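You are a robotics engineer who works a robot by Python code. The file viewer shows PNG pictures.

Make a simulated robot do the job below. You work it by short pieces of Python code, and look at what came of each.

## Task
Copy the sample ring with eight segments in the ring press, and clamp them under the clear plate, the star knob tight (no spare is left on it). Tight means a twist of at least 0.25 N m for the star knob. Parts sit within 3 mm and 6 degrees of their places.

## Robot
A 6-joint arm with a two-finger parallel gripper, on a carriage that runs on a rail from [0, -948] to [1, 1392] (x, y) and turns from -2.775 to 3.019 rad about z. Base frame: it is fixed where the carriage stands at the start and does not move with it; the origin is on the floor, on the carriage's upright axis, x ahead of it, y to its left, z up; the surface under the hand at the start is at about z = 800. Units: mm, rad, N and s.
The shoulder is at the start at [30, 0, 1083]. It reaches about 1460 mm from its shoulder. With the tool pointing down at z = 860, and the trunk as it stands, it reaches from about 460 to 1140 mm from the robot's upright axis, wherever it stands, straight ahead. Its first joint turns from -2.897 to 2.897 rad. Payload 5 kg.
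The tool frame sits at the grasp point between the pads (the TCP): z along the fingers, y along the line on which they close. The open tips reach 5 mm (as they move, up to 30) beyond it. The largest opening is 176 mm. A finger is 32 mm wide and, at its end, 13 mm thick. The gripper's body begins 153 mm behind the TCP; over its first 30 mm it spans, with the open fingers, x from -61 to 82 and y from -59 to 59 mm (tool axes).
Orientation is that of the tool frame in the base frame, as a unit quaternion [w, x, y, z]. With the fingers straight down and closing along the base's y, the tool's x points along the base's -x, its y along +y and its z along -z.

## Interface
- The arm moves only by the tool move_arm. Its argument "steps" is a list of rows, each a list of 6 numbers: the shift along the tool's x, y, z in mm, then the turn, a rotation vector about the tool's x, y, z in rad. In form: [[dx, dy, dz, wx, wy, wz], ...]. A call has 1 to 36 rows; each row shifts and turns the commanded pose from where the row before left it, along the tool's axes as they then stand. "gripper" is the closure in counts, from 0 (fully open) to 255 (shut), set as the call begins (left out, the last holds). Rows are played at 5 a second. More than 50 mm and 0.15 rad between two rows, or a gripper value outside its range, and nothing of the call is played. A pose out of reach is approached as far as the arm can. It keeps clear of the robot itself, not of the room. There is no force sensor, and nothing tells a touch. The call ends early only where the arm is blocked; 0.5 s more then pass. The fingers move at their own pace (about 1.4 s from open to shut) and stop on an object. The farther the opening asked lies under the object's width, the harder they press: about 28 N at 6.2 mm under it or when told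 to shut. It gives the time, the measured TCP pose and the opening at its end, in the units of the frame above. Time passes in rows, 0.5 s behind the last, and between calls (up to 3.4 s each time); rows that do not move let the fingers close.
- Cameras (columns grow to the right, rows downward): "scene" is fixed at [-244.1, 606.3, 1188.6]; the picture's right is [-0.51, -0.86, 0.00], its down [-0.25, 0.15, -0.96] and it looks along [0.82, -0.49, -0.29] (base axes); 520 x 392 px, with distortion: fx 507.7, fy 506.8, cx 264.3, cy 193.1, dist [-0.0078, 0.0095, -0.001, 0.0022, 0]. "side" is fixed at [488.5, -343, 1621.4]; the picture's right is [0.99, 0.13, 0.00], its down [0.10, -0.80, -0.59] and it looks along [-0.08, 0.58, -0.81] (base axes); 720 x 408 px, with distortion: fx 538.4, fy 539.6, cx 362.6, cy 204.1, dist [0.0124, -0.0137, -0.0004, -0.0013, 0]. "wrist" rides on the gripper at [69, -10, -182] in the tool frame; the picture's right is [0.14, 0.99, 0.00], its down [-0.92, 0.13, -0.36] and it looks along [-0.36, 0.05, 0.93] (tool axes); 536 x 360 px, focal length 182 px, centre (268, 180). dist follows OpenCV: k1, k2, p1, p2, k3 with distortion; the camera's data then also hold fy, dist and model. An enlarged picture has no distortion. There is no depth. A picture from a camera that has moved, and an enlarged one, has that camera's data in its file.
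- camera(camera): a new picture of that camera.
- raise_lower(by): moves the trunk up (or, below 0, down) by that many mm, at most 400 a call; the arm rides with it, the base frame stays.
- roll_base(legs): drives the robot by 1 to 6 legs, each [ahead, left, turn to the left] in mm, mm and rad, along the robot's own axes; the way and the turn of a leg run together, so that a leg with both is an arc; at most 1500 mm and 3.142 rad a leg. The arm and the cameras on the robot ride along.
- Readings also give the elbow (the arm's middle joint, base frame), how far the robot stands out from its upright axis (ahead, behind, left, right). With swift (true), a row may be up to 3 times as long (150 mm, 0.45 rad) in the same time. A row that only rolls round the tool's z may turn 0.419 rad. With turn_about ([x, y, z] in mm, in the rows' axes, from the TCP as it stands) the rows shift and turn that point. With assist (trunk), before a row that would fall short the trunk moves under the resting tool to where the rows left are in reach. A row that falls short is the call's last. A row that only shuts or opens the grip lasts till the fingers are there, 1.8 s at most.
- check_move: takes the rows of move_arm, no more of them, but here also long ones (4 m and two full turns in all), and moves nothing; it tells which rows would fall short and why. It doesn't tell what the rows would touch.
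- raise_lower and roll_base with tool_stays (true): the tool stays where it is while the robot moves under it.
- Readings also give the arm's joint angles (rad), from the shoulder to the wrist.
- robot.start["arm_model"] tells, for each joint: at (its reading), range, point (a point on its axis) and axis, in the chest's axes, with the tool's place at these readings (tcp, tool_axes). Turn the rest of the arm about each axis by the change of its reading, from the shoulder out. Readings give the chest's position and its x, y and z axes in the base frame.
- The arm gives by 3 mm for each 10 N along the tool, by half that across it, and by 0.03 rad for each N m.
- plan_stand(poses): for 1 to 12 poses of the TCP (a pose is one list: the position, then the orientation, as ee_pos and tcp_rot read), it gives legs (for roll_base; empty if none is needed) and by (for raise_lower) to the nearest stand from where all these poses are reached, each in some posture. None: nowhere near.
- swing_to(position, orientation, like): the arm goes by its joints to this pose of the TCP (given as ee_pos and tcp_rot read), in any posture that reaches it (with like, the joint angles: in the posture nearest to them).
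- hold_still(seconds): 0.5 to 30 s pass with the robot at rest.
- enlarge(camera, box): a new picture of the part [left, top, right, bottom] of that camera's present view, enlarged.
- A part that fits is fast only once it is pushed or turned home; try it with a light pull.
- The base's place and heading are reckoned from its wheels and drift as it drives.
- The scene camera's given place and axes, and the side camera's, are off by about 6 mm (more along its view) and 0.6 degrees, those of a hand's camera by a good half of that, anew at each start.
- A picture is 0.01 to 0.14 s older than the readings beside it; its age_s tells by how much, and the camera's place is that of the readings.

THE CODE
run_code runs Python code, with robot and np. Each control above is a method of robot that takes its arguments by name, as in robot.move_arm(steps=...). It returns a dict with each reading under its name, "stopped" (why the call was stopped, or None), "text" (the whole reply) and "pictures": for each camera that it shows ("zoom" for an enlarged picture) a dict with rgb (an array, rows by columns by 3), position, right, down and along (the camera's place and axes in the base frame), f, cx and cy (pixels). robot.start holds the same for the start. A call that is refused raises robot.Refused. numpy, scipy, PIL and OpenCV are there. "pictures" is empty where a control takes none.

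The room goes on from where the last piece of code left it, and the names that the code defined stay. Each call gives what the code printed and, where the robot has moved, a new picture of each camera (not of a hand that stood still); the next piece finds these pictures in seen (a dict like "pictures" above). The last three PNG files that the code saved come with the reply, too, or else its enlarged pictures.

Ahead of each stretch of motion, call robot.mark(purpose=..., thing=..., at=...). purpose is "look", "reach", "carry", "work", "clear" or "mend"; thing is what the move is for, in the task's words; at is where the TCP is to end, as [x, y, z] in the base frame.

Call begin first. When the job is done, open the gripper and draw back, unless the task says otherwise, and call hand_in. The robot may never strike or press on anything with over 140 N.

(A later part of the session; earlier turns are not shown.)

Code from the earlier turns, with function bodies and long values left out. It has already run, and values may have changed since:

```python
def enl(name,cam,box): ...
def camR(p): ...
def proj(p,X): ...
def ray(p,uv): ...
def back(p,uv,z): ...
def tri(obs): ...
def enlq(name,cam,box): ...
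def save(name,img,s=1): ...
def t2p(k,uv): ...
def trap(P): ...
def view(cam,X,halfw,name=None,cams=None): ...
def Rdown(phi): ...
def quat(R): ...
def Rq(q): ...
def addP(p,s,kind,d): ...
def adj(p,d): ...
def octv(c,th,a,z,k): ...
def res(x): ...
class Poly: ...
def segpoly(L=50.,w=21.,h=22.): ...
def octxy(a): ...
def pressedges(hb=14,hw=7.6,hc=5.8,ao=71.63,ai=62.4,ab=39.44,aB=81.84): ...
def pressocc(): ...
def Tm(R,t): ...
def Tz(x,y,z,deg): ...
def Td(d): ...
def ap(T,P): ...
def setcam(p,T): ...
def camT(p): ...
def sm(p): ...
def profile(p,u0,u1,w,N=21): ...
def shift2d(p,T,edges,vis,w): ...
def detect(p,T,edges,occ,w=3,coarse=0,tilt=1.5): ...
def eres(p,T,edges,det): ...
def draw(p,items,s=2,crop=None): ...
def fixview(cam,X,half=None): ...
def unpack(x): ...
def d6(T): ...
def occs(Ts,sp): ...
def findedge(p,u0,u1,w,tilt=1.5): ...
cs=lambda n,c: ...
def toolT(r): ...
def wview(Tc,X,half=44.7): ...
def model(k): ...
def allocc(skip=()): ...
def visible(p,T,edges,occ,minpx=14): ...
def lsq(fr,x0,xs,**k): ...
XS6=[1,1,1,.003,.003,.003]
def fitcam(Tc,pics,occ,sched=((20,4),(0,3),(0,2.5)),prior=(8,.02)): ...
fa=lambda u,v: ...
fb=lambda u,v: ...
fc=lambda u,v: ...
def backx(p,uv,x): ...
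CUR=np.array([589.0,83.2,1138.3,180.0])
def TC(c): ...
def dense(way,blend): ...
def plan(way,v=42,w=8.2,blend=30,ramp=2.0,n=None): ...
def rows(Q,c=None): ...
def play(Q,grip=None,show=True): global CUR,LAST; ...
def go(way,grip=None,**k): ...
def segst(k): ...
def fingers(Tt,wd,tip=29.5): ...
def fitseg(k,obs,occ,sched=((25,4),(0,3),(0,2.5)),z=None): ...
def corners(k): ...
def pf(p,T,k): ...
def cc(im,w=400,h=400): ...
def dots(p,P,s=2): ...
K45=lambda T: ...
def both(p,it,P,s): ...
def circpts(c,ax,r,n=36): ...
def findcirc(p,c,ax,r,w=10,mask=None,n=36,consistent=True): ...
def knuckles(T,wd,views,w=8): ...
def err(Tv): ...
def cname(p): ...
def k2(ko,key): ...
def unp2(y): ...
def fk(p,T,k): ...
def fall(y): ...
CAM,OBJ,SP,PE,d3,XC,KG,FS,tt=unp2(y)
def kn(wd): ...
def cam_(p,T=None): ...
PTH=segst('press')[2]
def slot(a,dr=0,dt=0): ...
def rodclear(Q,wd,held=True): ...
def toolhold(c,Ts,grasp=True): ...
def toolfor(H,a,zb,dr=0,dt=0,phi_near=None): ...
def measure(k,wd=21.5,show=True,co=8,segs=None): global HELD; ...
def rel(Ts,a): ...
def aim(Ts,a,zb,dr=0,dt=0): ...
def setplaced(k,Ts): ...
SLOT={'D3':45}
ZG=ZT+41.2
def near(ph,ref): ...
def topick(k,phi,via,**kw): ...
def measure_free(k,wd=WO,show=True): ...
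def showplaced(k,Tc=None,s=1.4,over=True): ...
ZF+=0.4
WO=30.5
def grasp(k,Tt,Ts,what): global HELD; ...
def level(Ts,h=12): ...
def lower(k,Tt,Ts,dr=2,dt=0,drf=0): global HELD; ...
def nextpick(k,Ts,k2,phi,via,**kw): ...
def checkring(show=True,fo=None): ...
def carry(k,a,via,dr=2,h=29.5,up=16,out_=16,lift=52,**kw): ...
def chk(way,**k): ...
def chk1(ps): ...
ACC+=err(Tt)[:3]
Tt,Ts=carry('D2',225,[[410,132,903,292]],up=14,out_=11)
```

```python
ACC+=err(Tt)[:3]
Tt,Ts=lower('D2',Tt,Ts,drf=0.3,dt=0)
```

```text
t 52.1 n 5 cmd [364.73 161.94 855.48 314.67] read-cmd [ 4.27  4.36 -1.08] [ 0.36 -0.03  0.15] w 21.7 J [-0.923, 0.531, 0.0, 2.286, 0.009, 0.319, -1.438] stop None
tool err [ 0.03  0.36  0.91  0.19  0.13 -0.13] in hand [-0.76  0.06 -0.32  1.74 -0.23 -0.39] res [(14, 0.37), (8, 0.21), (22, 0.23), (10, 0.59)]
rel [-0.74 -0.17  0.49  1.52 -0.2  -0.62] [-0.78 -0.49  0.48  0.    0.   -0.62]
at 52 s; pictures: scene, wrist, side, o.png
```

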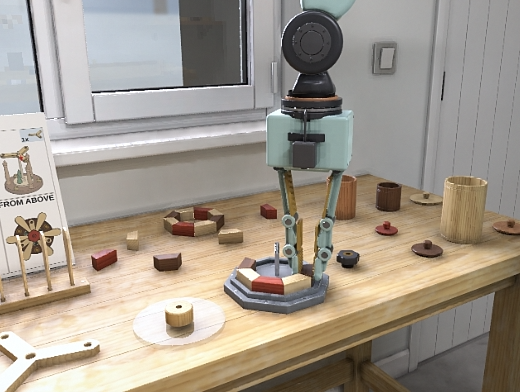

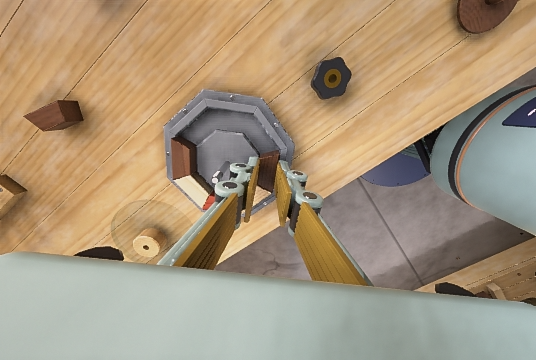

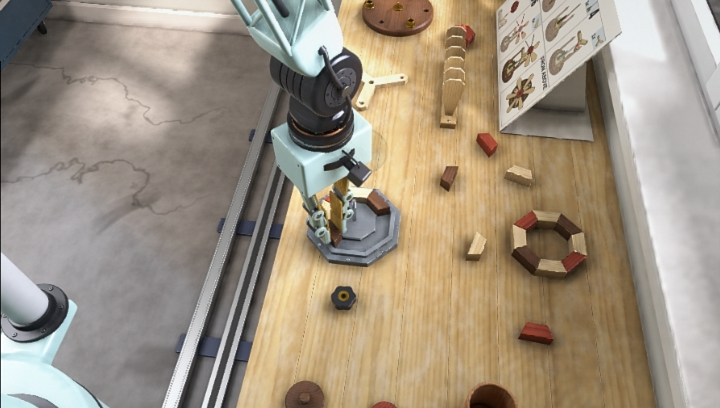

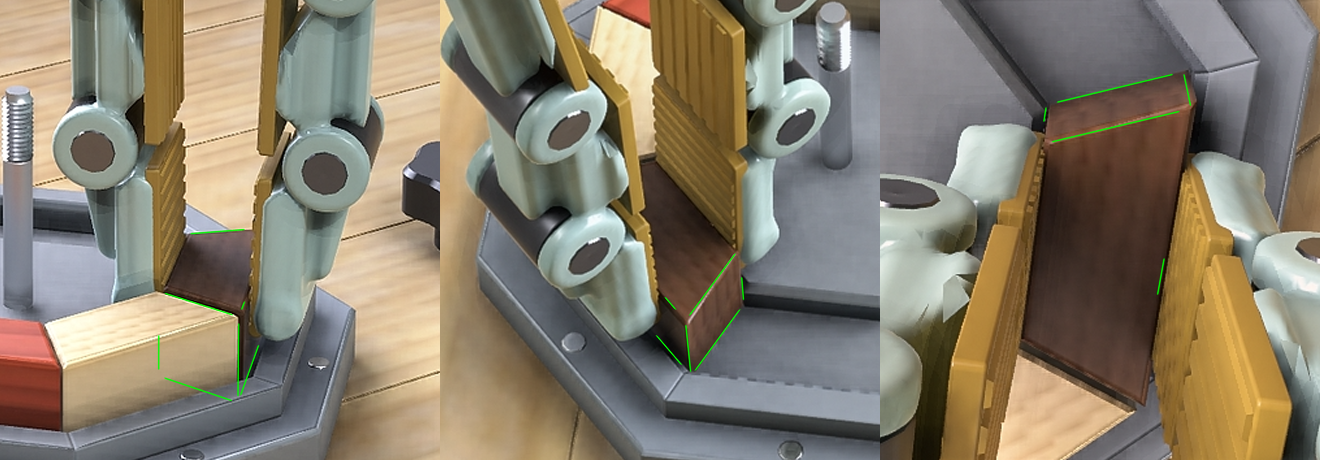

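```python
try:
    Tt,Ts=nextpick('D2',Ts,'L2',162,[[385,128,906,300],[480,160,906,262]],w=12)
except robot.Refused as e:
    print('refused',e); play(topick('L2',162,[[385,128,906,300],[480,160,906,262]])); Tt,Ts=measure_free('L2')
checkring(); print('acc',ACC+err(Tt)[:3])
```

```text
rod 2.8 every row is in reach 17
t 52.9 n 1 cmd [364.86 162.73 855.58 314.67] read-cmd [ 4.14  3.67 -0.98] [ 0.42 -0.18  0.15] w 30.2 J [-0.923, 0.531, 0.0, 2.286, 0.009, 0.319, -1.438] stop None
refused row 3 steps farther than a row can; nothing moved
t 57.8 n 22 cmd [704.17 348.28 863.52 161.57] read-cmd [2.43 2.62 2.28] [ 0.39  0.28 -0.33] w 30.2 J [-0.749, 0.887, 0.0, 1.361, 0.01, 0.892, 1.07] stop None
tool err [ 0.66 -1.45  1.59  0.22  0.31 -0.45] seg moved [ 0.11  0.09 -0.02] res [(20, 0.48), (8, 0.47), (36, 0.57), (8, 0.14)]
D3 45 [ 0.26 -0.21 -0.07] 31 0.45
L1 90 [-0.21 -1.03 -0.2 ] 27 0.55
R2 135 [-0.06 -1.03  0.17] 27 0.73
L3 180 [-0.46 -0.85 -0.02] 27 0.44
D2 225 [-0.72 -0.4  -0.57] 31 1.36
acc [0.23 1.35 2.52]
at 58 s; pictures: scene, wrist, side, o.png, ring.png
```

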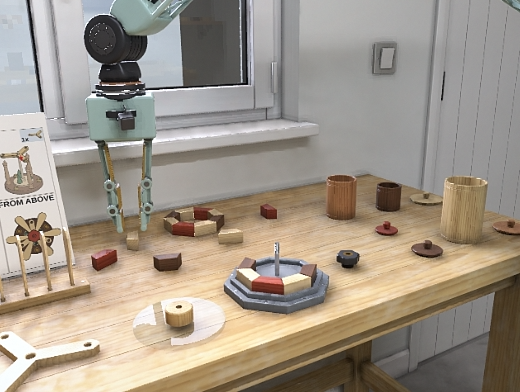

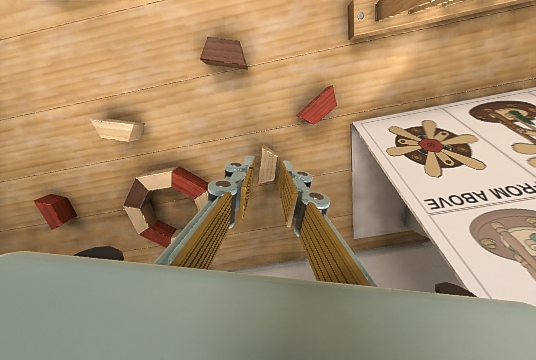

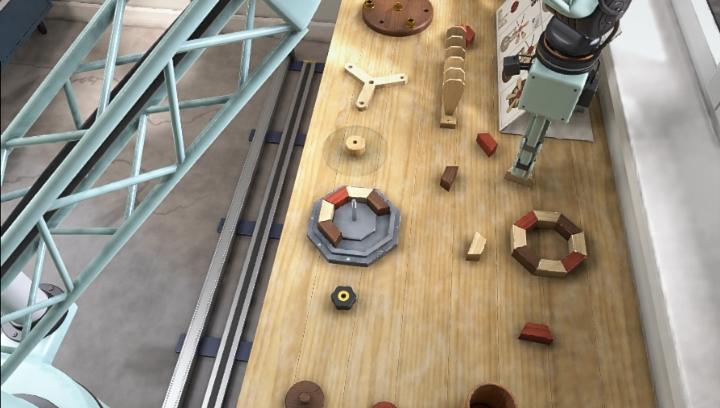

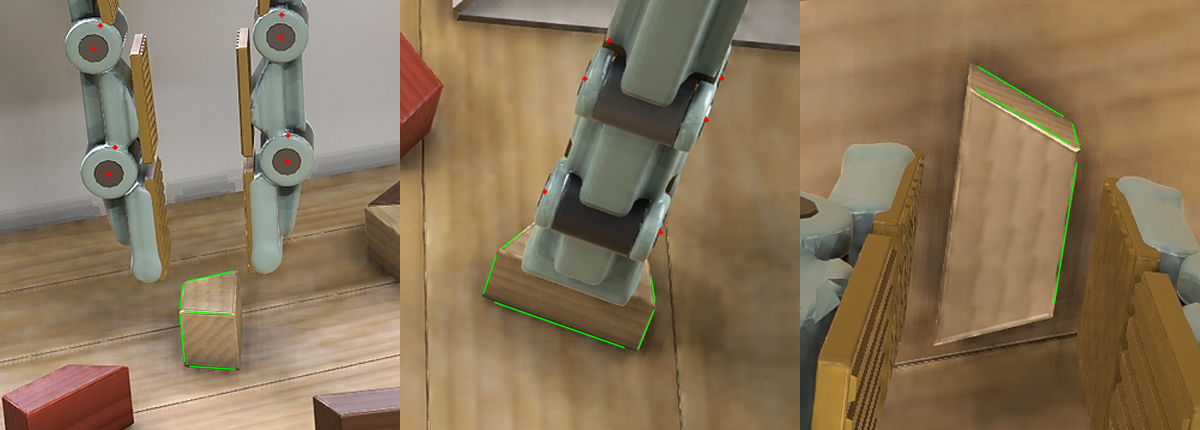

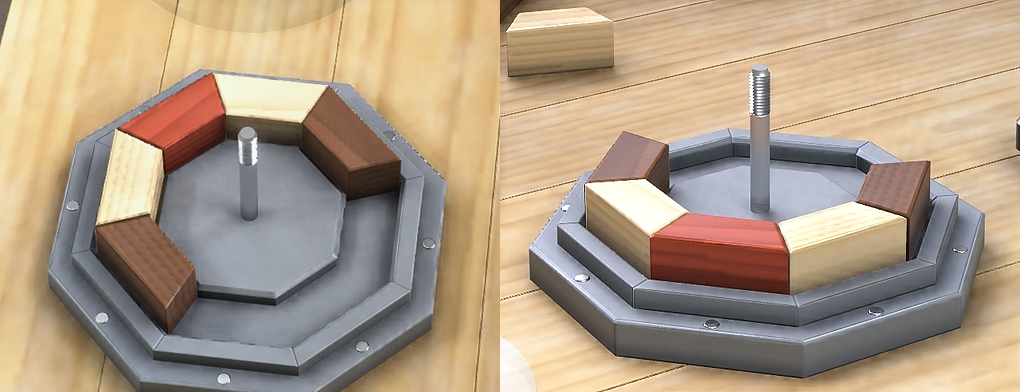

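```python
def fit6(k,start=None,extra=[]):
    c=OBJ[k][:3,3]+[0,0,12]; obs=[cam_(fixview(cm,c)) for cm in CAM]+extra
    T0=OBJ[k] if start is None else start; v=np.zeros(6); oc=allocc([k])+fingers(TC(CUR),WO)
    for w in (4,3,2.5):
        D=[detect(p,T0@Td(v),SP.edges,oc,w) for p in obs]
        s=lsq(lambda v:np.r_[np.concatenate([eres(p,T0@Td(v),SP.edges,d)/.7 for p,d in zip(obs,D)]),v[:3]/2,v[3:]/.03],v,XS6); v=s.x
    T=T0@Td(v); print(k,rel(T,SLOT[k]),len(s.fun),np.median(abs(s.fun)).round(2)); return T,obs
T,obs=fit6('D2',Tz(*slot(225),ZF,225+PTH)); OBJ['D2']=level(T); OBJ['D2'][2,3]=ZF
save('o',np.hstack([cc(draw(o,[(T,SP.edges,allocc(['D2']),(0,255,0))],1.6),460,420) for o in obs]))
```

```text
D2 [ 0.11  0.05 -0.12  0.73 -1.65  0.29] 34 0.64
at 58 s; pictures: o.png
```

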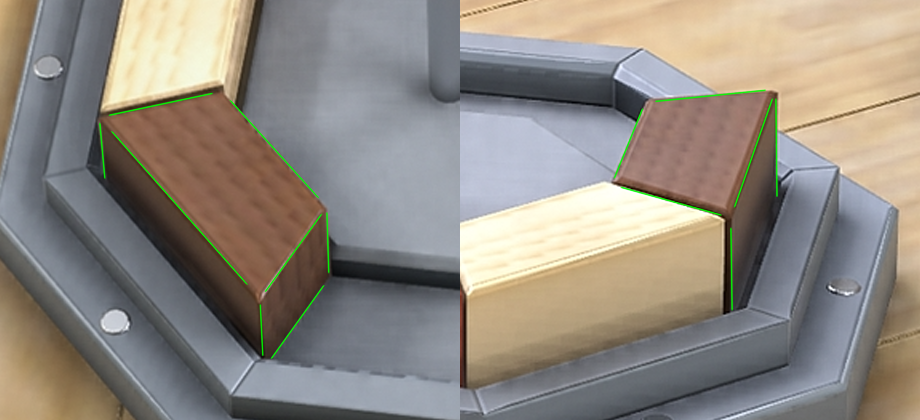

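```python
ACC+=err(Tt)[:3]
grasp('L2',Tt,Ts,'light segment')
Tt,Ts=carry('L2',270,[[470,150,903,177]],up=14,out_=13)
print('acc',ACC+err(Tt)[:3])
```

```text
t 58.9 n 4 cmd [704.29 348.37 840.52 162.  ] read-cmd [2.71 2.83 0.48] [ 0.47  0.04 -0.06] w 30.2 J [-0.75, 0.911, 0.0, 1.37, 0.01, 0.857, 1.061] stop None
t 59.6 n 1 cmd [704.29 348.37 840.52 162.  ] read-cmd [2.61 2.83 0.68] [ 0.47  0.04 -0.06] w 21.4 J [-0.75, 0.911, 0.0, 1.37, 0.01, 0.857, 1.061] stop None
rod 11.8 low 883.9109510860753 every row is in reach 13
t 62.7 n 13 cmd [401.52 145.12 883.91 179.77] read-cmd [ 1.88  5.48 -0.41] [ 0.11 -0.   -0.  ] w 21.4 J [-0.859, 0.496, 0.0, 2.251, 0.003, 0.391, 0.86] stop None
tool err [-1.44  1.81 -0.85 -0.14  0.07 -0.12] in hand [-0.02  0.54 -0.63 -0.89  1.04 -0.08] res [(14, 0.41), (6, 0.6), (8, 0.17), (4, 0.37)]
rel [ 0.28 -0.95 28.02 -0.96  0.9  -0.2 ] [ 0.47 -0.75 28.02  0.    0.   -0.21]
acc [-1.21  3.16  1.67]
at 63 s; pictures: scene, wrist, side, o.png
```

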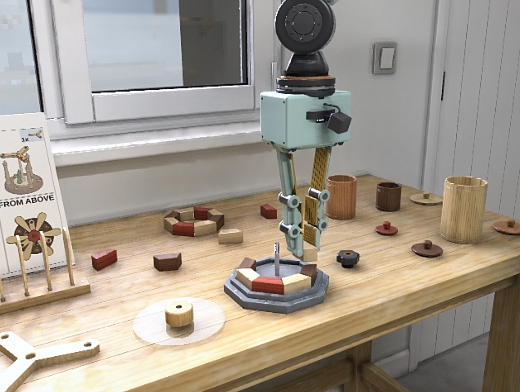

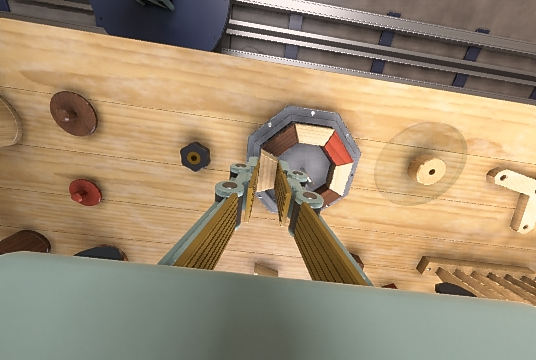

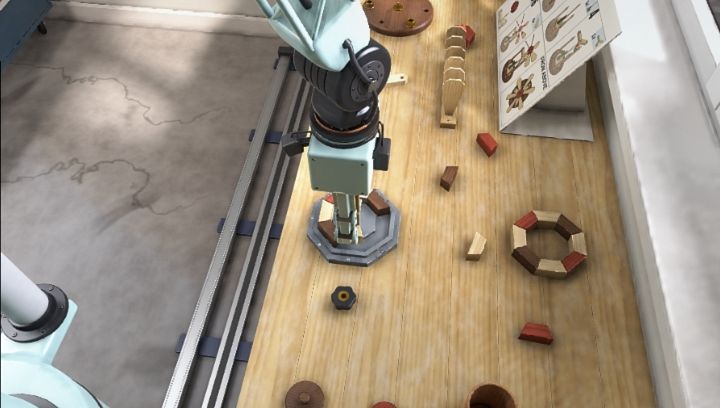

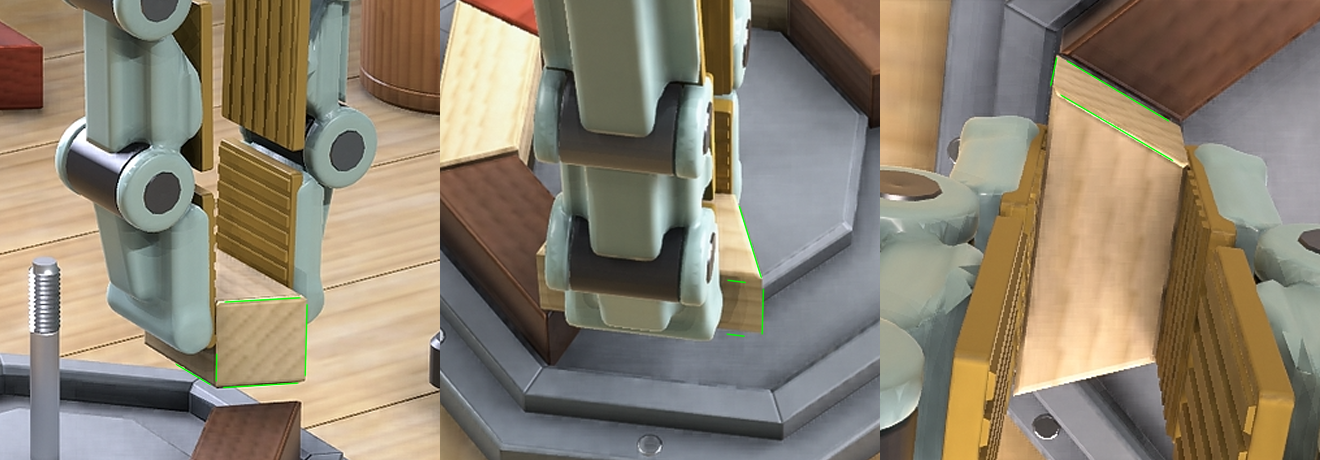

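```python
ACC+=err(Tt)[:3]
Tt,Ts=lower('L2',Tt,Ts,drf=0.3,dt=-0.1)
```

```text
t 64.2 n 5 cmd [402.17 145.28 855.79 179.98] read-cmd [ 2.23  4.62 -1.09] [ 0.57 -0.34 -0.32] w 21.4 J [-0.855, 0.539, 0.0, 2.269, 0.007, 0.323, 0.853] stop None
tool err [ 0.71 -0.26  0.39  0.48 -0.18 -0.07] in hand [-0.14 -0.38  0.23  0.15  0.06 -0.08] res [(8, 0.09), (4, 0.04), (12, 0.59), (4, 0.46)]
rel [-0.03  0.41  0.52  0.33  0.54  0.06] [0.08 0.34 0.52 0.   0.   0.06]
at 64 s; pictures: scene, wrist, side, o.png
```

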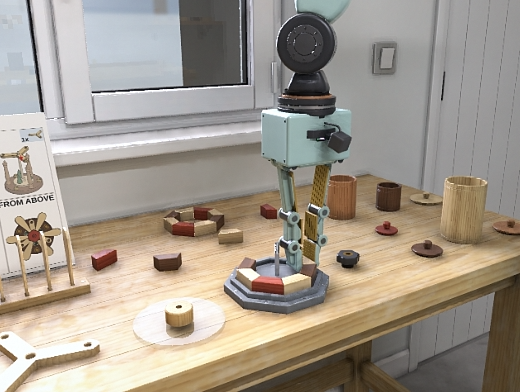

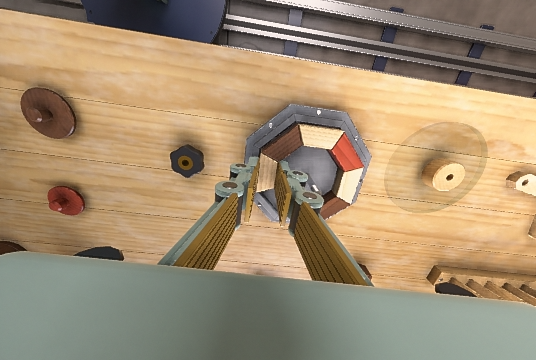

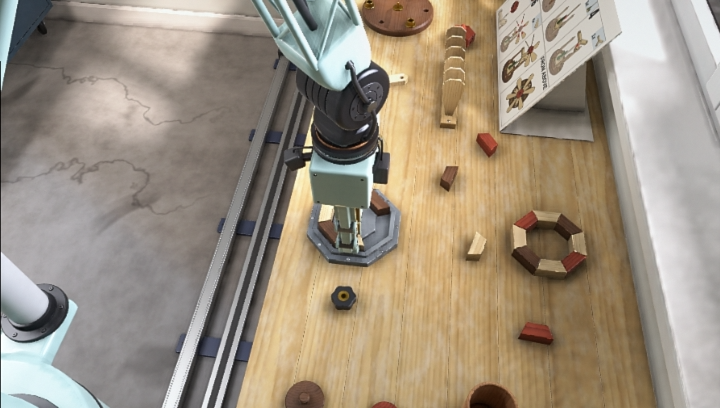

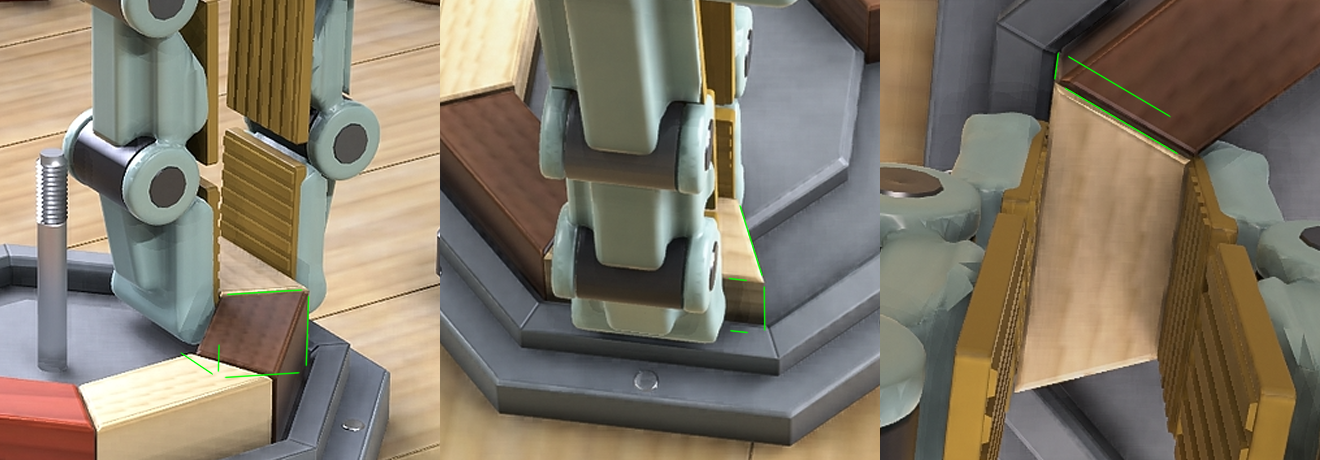

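```python
Tt,Ts=nextpick('L2',Ts,'R3',176,[[470,115,906,179]])
checkring(); print('acc',ACC+err(Tt)[:3])
```

```text
rod 2.7 every row is in reach 12
t 64.7 n 1 cmd [400.74 147.1  854.95 179.98] read-cmd [ 2.96  3.9  -0.05] [ 0.46 -0.23 -0.32] w 30.6 J [-0.855, 0.541, 0.0, 2.267, 0.007, 0.326, 0.853] stop None
t 67.6 n 12 cmd [715.46  25.68 863.52 175.79] read-cmd [ 5.54  1.12 -1.82] [ 0.47  0.33 -0.26] w 30.6 J [-0.419, 0.693, 0.0, 1.838, 0.017, 0.613, 0.482] stop None
tool err [ 0.14 -0.85 -1.53  0.1   0.27 -0.17] seg moved [-0.61  0.35  0.2 ] res [(22, 0.37), (8, 0.6), (10, 0.48), (8, 0.37)]
D3 45 [ 0.25 -0.21 -0.09] 31 0.54
L1 90 [-0.21 -1.04 -0.21] 27 0.54
R2 135 [-0.04 -0.93  0.38] 27 0.78
L3 180 [-0.51 -0.87  0.22] 25 0.42
D2 225 [-0.38  0.09  0.11] 27 0.5
L2 270 [-0.27  0.26  0.79] 27 0.39
acc [-1.07  2.31  0.14]
at 68 s; pictures: scene, wrist, side, o.png, ring.png
```

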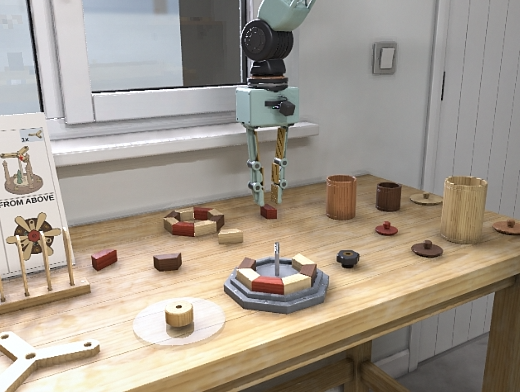

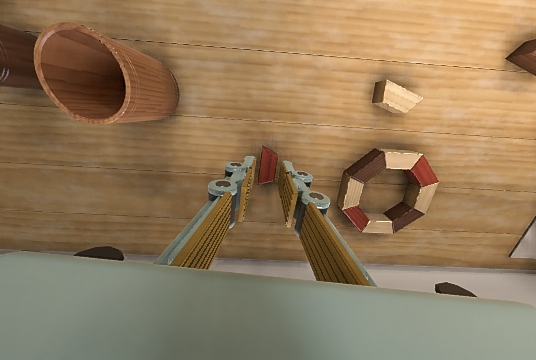

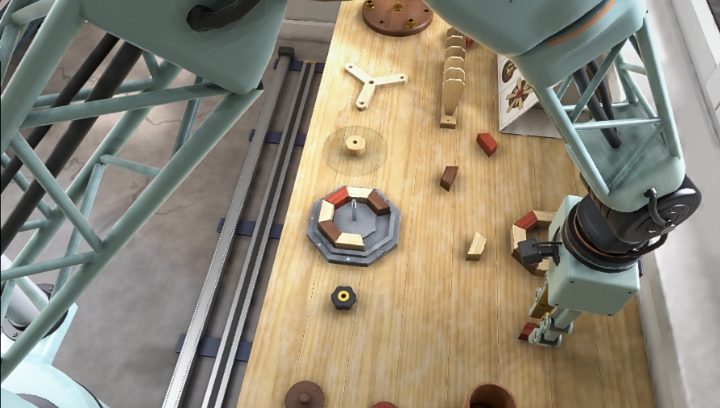

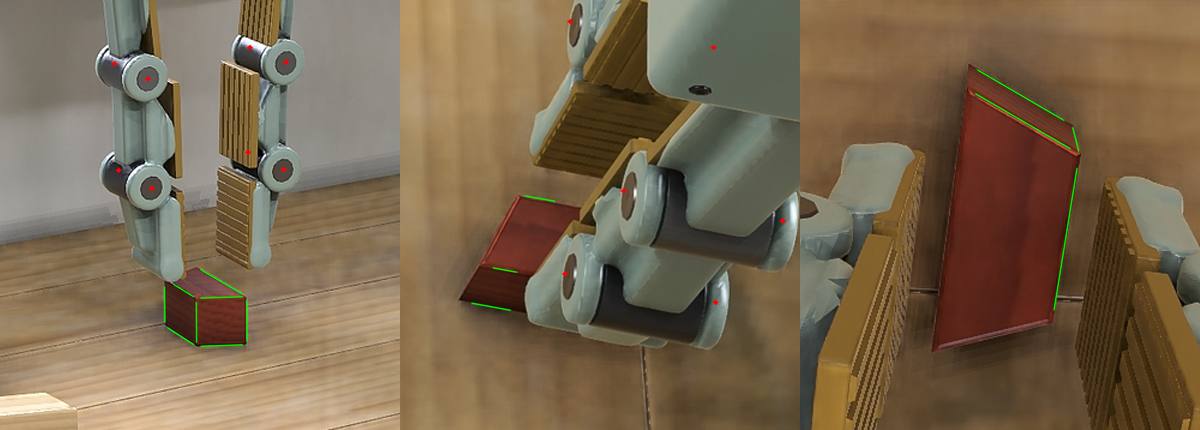

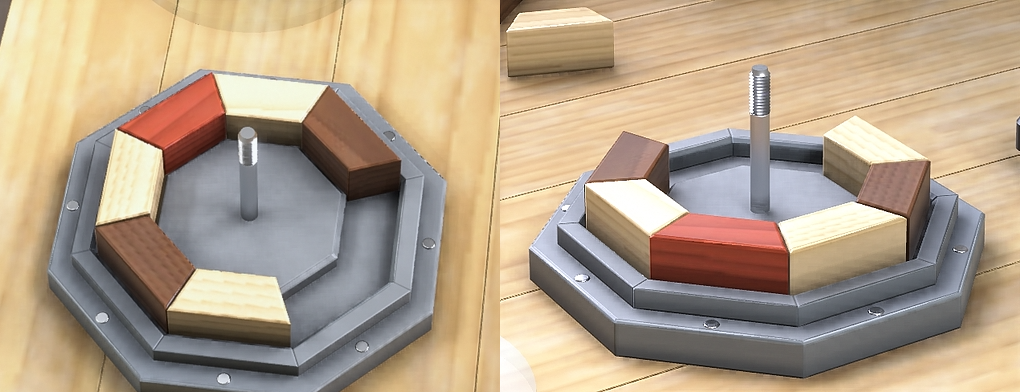

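```python
ACC+=err(Tt)[:3]
grasp('R3',Tt,Ts,'red segment')
Tt,Ts=carry('R3',315,[],up=16,out_=14)
print('acc',ACC+err(Tt)[:3])
```

```text
t 68.6 n 3 cmd [714.84  26.03 840.52 176.16] read-cmd [ 2.96  2.77 -0.62] [ 0.46  0.1  -0.17] w 30.6 J [-0.421, 0.717, 0.0, 1.847, 0.016, 0.576, 0.476] stop None
t 69.3 n 1 cmd [714.84  26.03 840.52 176.16] read-cmd [ 2.96  2.87 -0.62] [ 0.46  0.1  -0.17] w 21.3 J [-0.421, 0.717, 0.0, 1.847, 0.016, 0.576, 0.476] stop None
rod 11.8 low 883.9109510860753 every row is in reach 11
t 71.9 n 11 cmd [439.02 160.48 883.91 224.77] read-cmd [4.18 3.72 0.39] [ 0.41 -0.08  0.15] w 21.3 J [-0.822, 0.525, 0.0, 2.173, 0.009, 0.438, 0.033] stop None
tool err [ 0.6   1.45 -0.18 -0.29 -0.21 -0.01] in hand [ 0.05  0.42  0.93  0.04 -0.58  0.03] res [(16, 0.16), (4, 0.82), (16, 0.18), (6, 0.37)]
rel [ 1.69  1.84 30.25 -0.01 -0.94  0.02] [ 1.5   1.84 30.25  0.    0.    0.02]
acc [-0.47  3.76 -0.04]
at 72 s; pictures: scene, wrist, side, o.png
```

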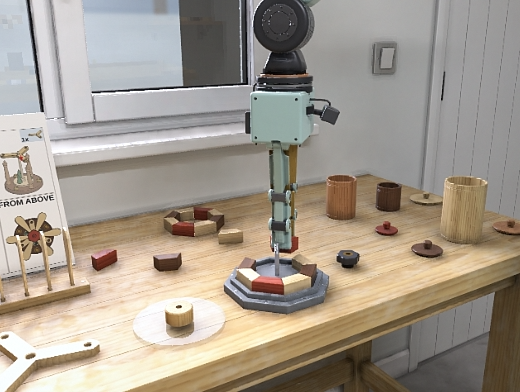

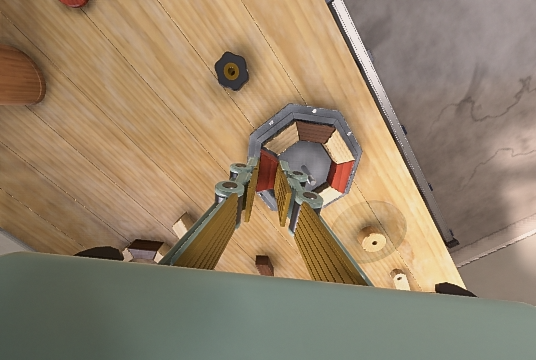

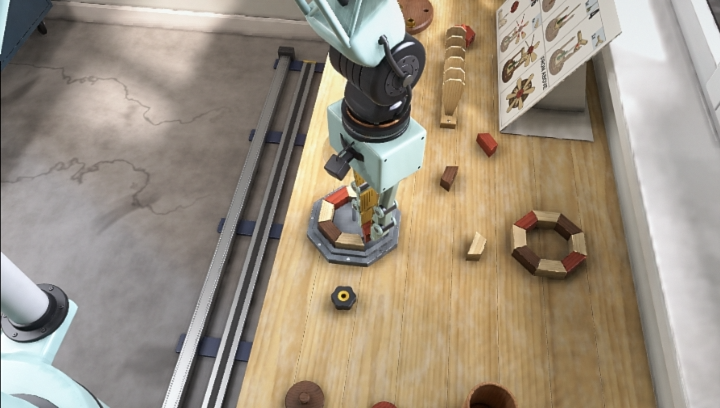

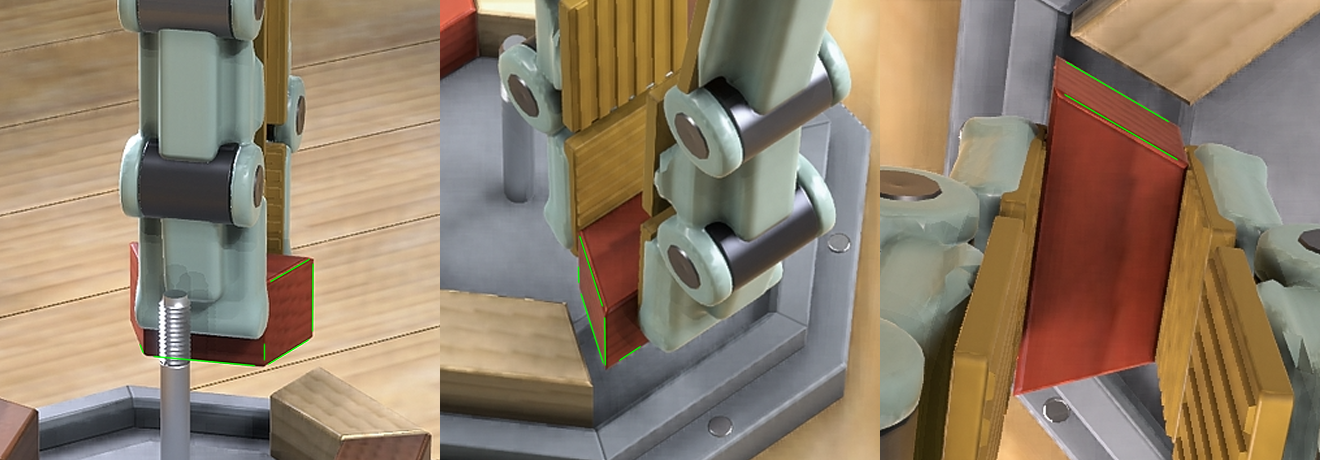

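```python
ACC+=err(Tt)[:3]
Tt,Ts=lower('R3',Tt,Ts,drf=0.1,dt=0.0)
```

```text
t 73.4 n 6 cmd [436.73 160.18 853.56 224.76] read-cmd [3.47 3.92 1.54] [ 0.51 -0.04  0.17] w 21.3 J [-0.826, 0.567, 0.0, 2.192, 0.012, 0.377, 0.031] stop None
tool err [-0.72 -0.47  0.56 -0.14 -0.13 -0.02] in hand [ 0.14 -0.33 -0.13  1.03 -0.04  0.1 ] res [(6, 0.29), (2, 0.08), (10, 0.12), (6, 0.55)]
rel [-0.05 -1.14  0.33  1.02 -0.23  0.06] [-0.1  -1.36  0.33  0.    0.    0.06]
at 73 s; pictures: scene, wrist, side, o.png
```

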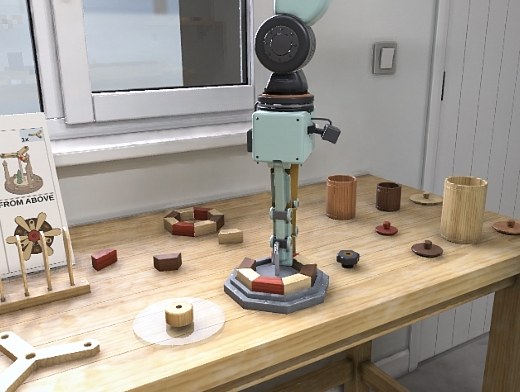

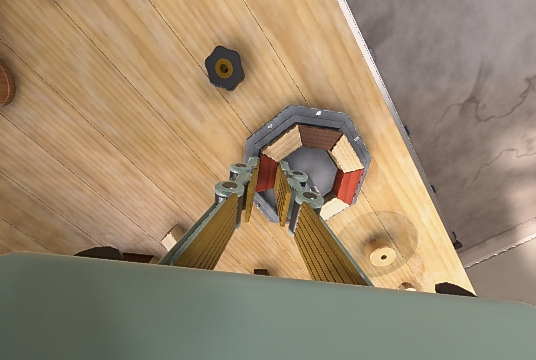

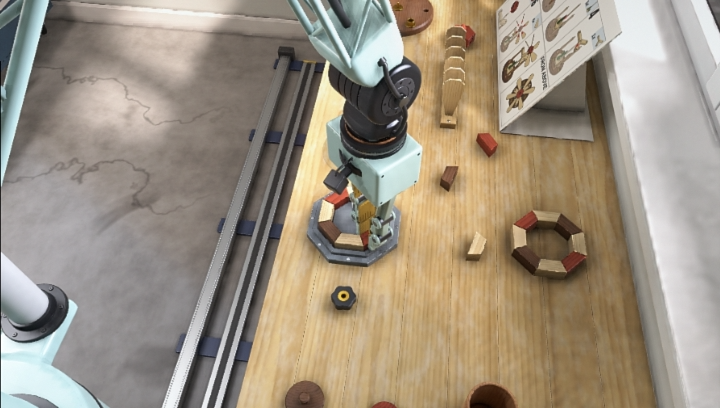

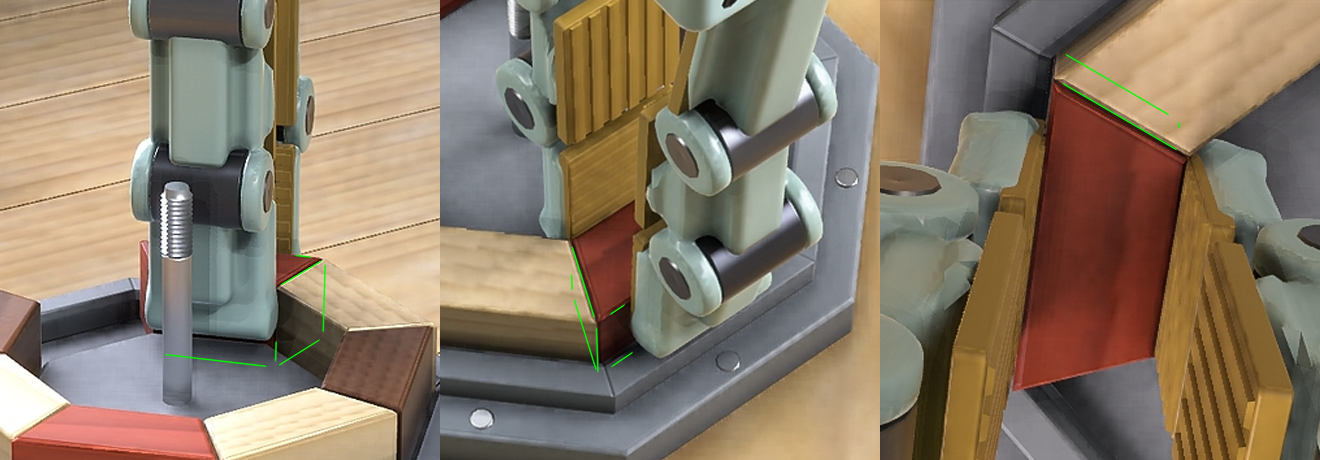

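```python
Tt,Ts=nextpick('R3',Ts,'L4',252,[])
checkring(); print('acc',ACC+err(Tt)[:3])
```

```text
rod 2.7 every row is in reach 8
t 74.2 n 1 cmd [437.33 161.63 853.38 224.76] read-cmd [2.87 2.57 1.52] [0.47 0.07 0.17] w 30.4 J [-0.826, 0.567, 0.0, 2.19, 0.012, 0.379, 0.033] stop None
t 76.3 n 8 cmd [622.95 171.81 863.52 252.4 ] read-cmd [4.15 1.39 2.38] [ 0.37  0.27 -0.22] w 30.4 J [-0.648, 0.684, 0.0, 1.85, 0.012, 0.606, -0.62] stop None
tool err [ 0.92 -2.47  1.55  0.35  0.03 -0.61] seg moved [0.09 0.   0.05] res [(22, 0.63), (8, 0.3), (24, 0.32), (8, 0.54)]
D3 45 [ 0.26 -0.21 -0.1 ] 31 0.5
L1 90 [-0.24 -1.04 -0.17] 27 0.54
R2 135 [-0.03 -0.65  1.28] 25 0.59
L3 180 [-0.46 -0.84 -0.02] 27 0.49
D2 225 [-0.45  0.3   0.14] 25 0.33
L2 270 [ 0.41  0.03 -0.8 ] 25 0.64
R3 315 [-0.18 -1.04  0.29] 29 0.72
acc [0.44 1.29 1.5 ]
at 76 s; pictures: scene, wrist, side, o.png, ring.png
```

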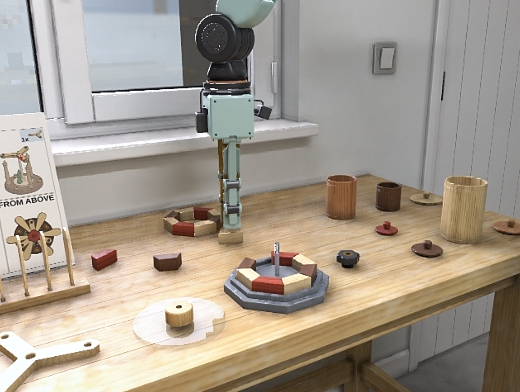

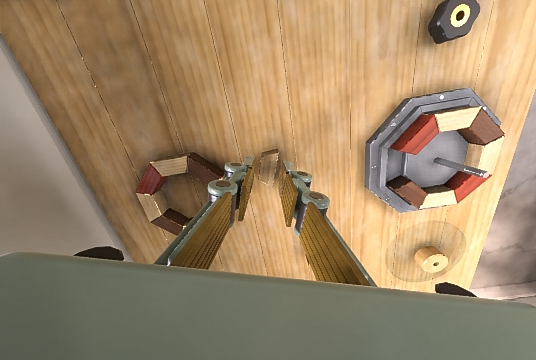

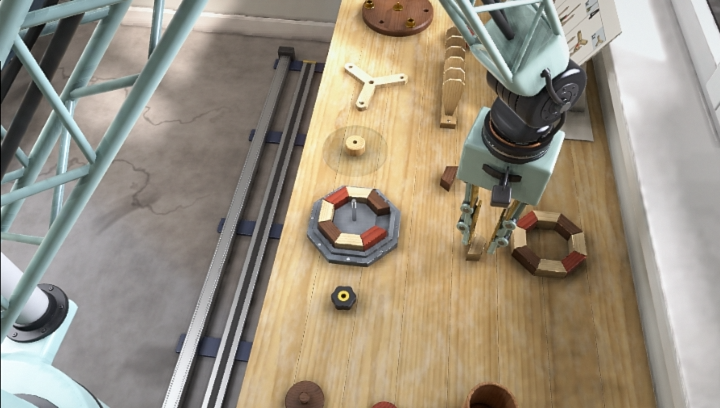

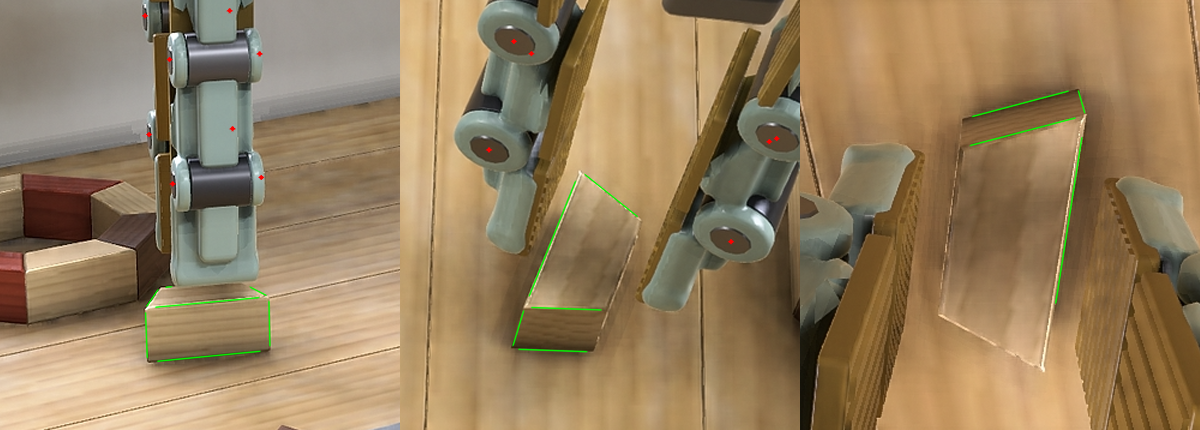

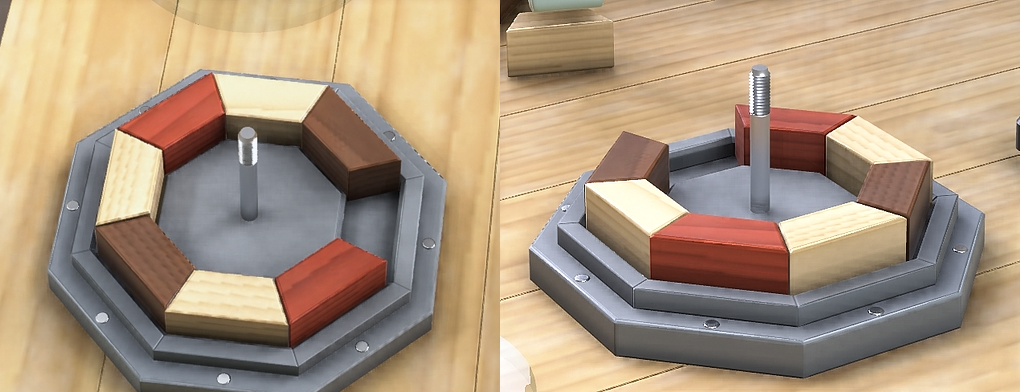

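```python
e=err(Tt); e[:2]+=[-0.2,0.6]; ACC+=e[:3]; CUR[:3]+=e[:3]; OBJ['L4']=Ts
x_,y_,n_=segst('L4'); ph=CUR[3]+((n_+90-e[5]-CUR[3]+90)%180-90)
robot.mark(purpose='reach',thing='light segment',at=[x_,y_,ZG])
play(plan([[x_,y_,ZG+14,ph],[x_,y_,ZG,ph]],v=12,blend=4,ramp=1.2))
Tt,Ts=measure_free('L4'); print((np.linalg.inv(Tt)@Ts)[:3,3])
```

```text
t 77.4 n 4 cmd [623.04 171.81 840.52 253.06] read-cmd [ 3.66  3.19 -2.22] [ 0.34  0.11 -0.05] w 30.4 J [-0.653, 0.714, 0.0, 1.859, 0.01, 0.565, -0.63] stop None
tool err [-0.02 -0.17  0.05  0.21 -0.23 -0.39] seg moved [ 0.12 -0.07 -0.66] res [(18, 0.81), (8, 0.58), (28, 0.22), (8, 0.49)]
[ 0.06  0.01 41.25]
at 77 s; pictures: scene, wrist, side, o.png
```

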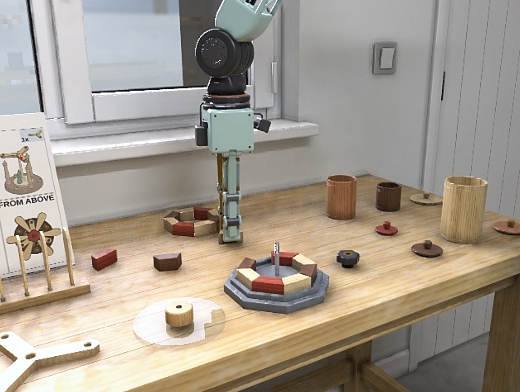

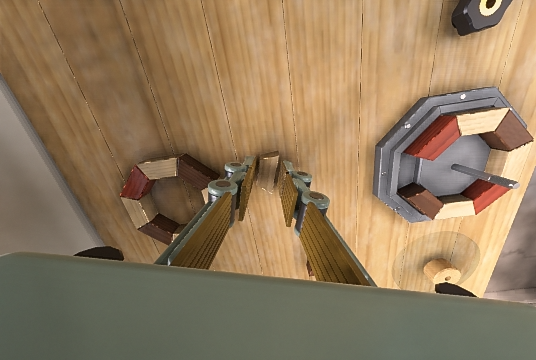

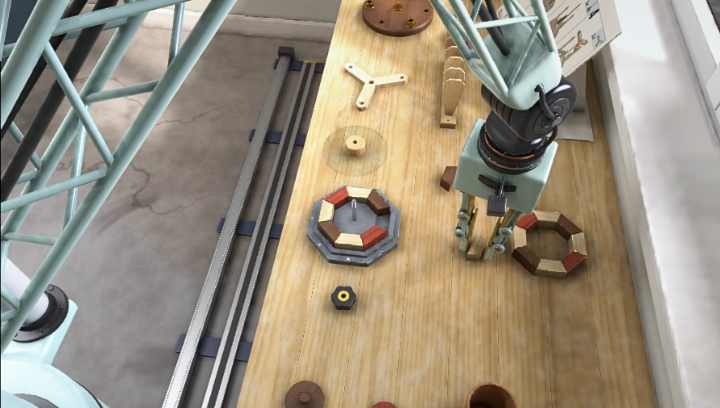

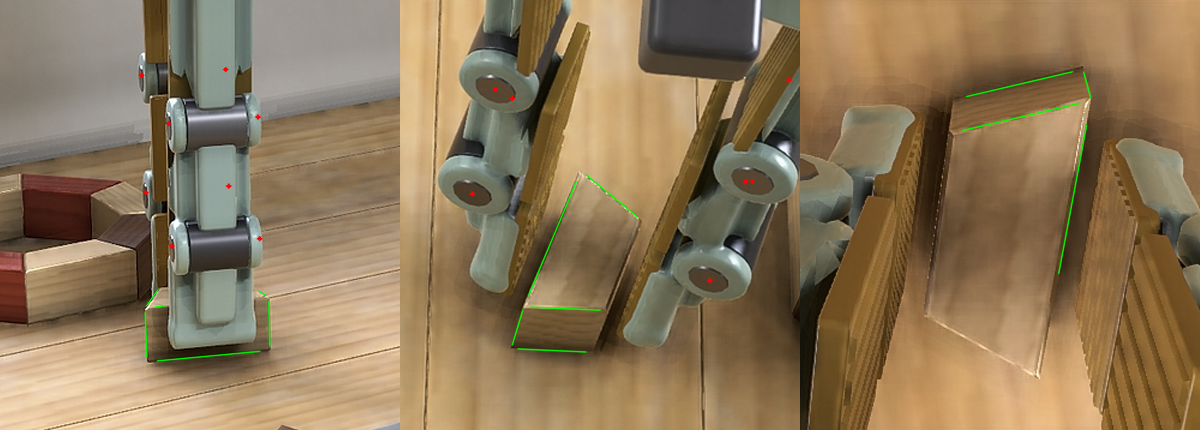

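```python
r=play([CUR.copy()],255); HELD=toolhold(CUR,Ts); HELD[:3,3]=[0.06,0,41.25]; assert 19<r['grip_width']<23.5
hov=toolfor(HELD,0,ZF+28.5,3,-0.5); print(hov)
way=[[CUR[0]-2,CUR[1],CUR[2]+45,CUR[3]-14],[520,188,905,140],[hov[0]+2,hov[1],hov[2]+24,hov[3]],hov]
Q=plan(way,blend=[25,45,12],ramp=2.2,w=8.4); print(rodclear(Q,21.5),robot.check_move(steps=rows(Q))['text'],len(Q)); print(Q[-6:])
assert rodclear(Q,21.5)>6
robot.mark(purpose='carry',thing='light segment',at=[*slot(0),hov[2]-28.5])
play(Q); SLOT['L4']=0
Tt,Ts=measure('L4'); print('rel',rel(Ts,0),rel(level(Ts),0)); print('acc',ACC+err(Tt)[:3])
```

```text
t 78.2 n 1 cmd [623.04 171.81 840.52 253.06] read-cmd [ 3.46  3.09 -2.12] [ 0.34  0.11 -0.05] w 21.7 J [-0.653, 0.714, 0.0, 1.859, 0.01, 0.565, -0.63] stop None
[455.68 197.3  882.96  89.77]
12.1 every row is in reach 22
[[494.5  191.8  905.74 119.51]
 [484.16 193.35 906.13 111.12]
 [473.75 194.9  906.46 102.73]
 [463.34 196.44 905.68  94.42]
 [456.45 197.3  892.28  89.77]
 [455.68 197.3  882.96  89.77]]
t 83.1 n 22 cmd [455.68 197.3  882.96  89.77] read-cmd [ 2.42  4.2  -0.16] [0.24 0.08 0.23] w 21.7 J [-0.846, 0.562, 0.0, 2.087, 0.005, 0.49, 2.414] stop None
tool err [-1.58  1.45 -0.68 -0.06 -0.04 -0.34] in hand [0.17 0.52 0.64 0.08 0.71 0.19] res [(16, 0.59), (8, 0.44), (26, 0.59), (8, 0.63)]
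rel [ 1.62  1.41 28.47  0.02  0.66 -0.15] [ 1.76  1.41 28.47  0.    0.   -0.15]
acc [-1.33  3.34  0.83]
at 83 s; pictures: scene, wrist, side, o.png
```

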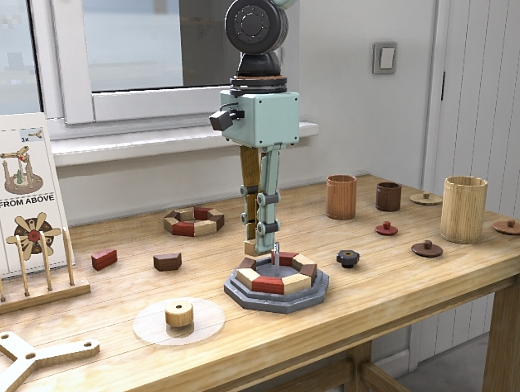

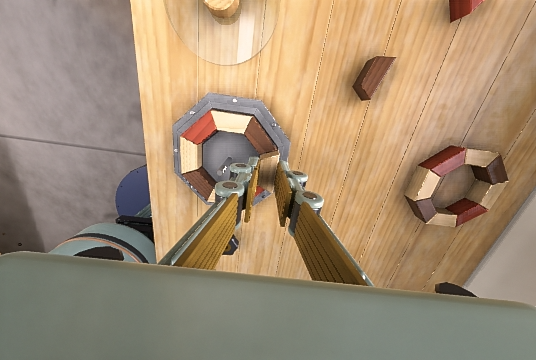

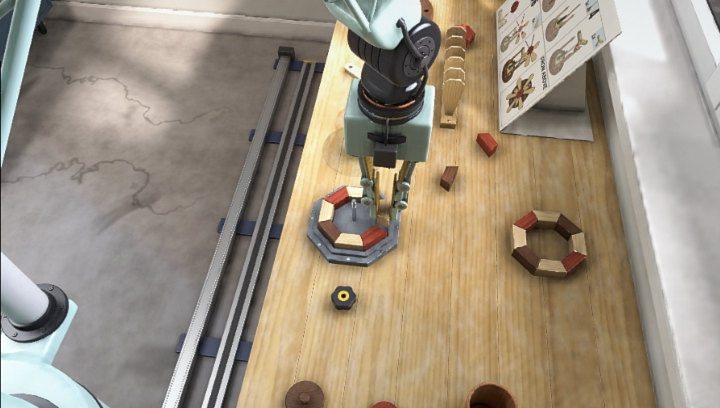

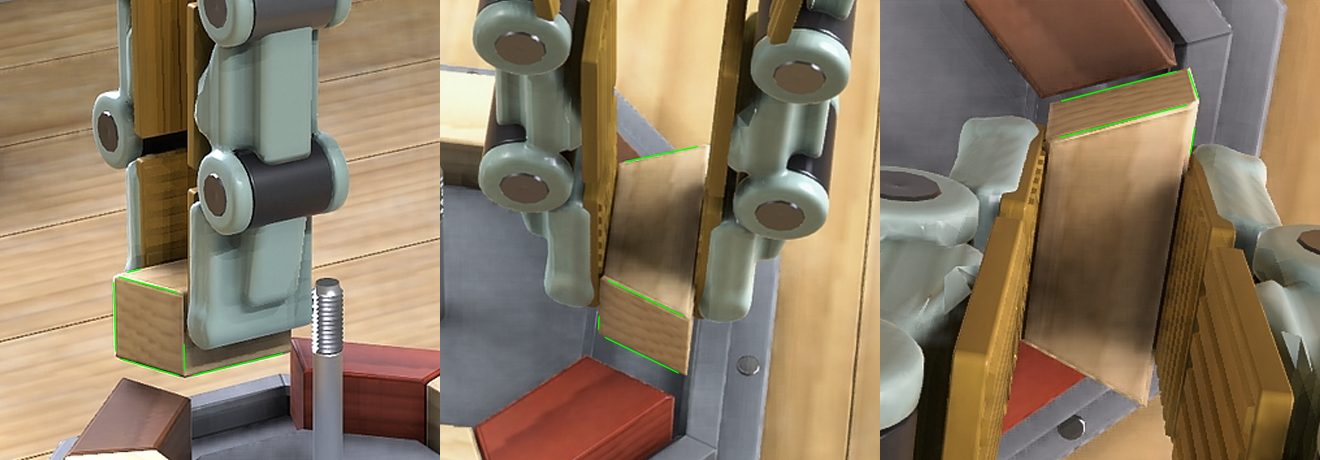

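```python
e=err(Tt); ACC+=e[:3]; Tl=level(Ts); dt=-0.35
Q=plan([aim(Tl,0,ZF+26,3,dt),aim(Tl,0,ZF+17,2.5,dt),aim(Tl,0,ZF+10.5,0.2,dt),aim(Tl,0,ZF-0.1,0.2,dt)],v=6,blend=1.5,ramp=1.5); print(Q-CUR)
HELD=Tm(HELD[:3,:3],(np.linalg.inv(Tt)@Tl)[:3,3]); play(Q); CUR[:3]+=e[:3]
Tt,Ts=measure('L4',co=3); print('rel',rel(Ts,0),rel(level(Ts),0))
```

```text
[[  0.69  -0.99  -1.38   0.08]
 [  1.03  -1.76  -6.11   0.15]
 [  0.62  -1.76 -11.47   0.15]
 [ -1.07  -1.75 -16.57   0.15]
 [ -1.57  -1.75 -21.9    0.15]
 [ -1.57  -1.75 -26.81   0.15]
 [ -1.57  -1.75 -28.57   0.15]]
t 84.6 n 7 cmd [454.11 195.54 854.39  89.92] read-cmd [2.39 3.86 0.51] [0.24 0.24 0.08] w 21.7 J [-0.843, 0.599, 0.0, 2.105, 0.01, 0.436, 2.407] stop None
tool err [ 0.34 -0.42  1.3  -0.2   0.22 -0.24] in hand [-0.03  0.49 -0.3   0.87  0.08 -0.04] res [(8, 0.23), (6, 0.19), (28, 0.29), (10, 0.56)]
rel [ 0.32 -0.38  0.89  0.67  0.3  -0.13] [ 0.39 -0.52  0.89  0.    0.   -0.13]
at 85 s; pictures: scene, wrist, side, o.png
```

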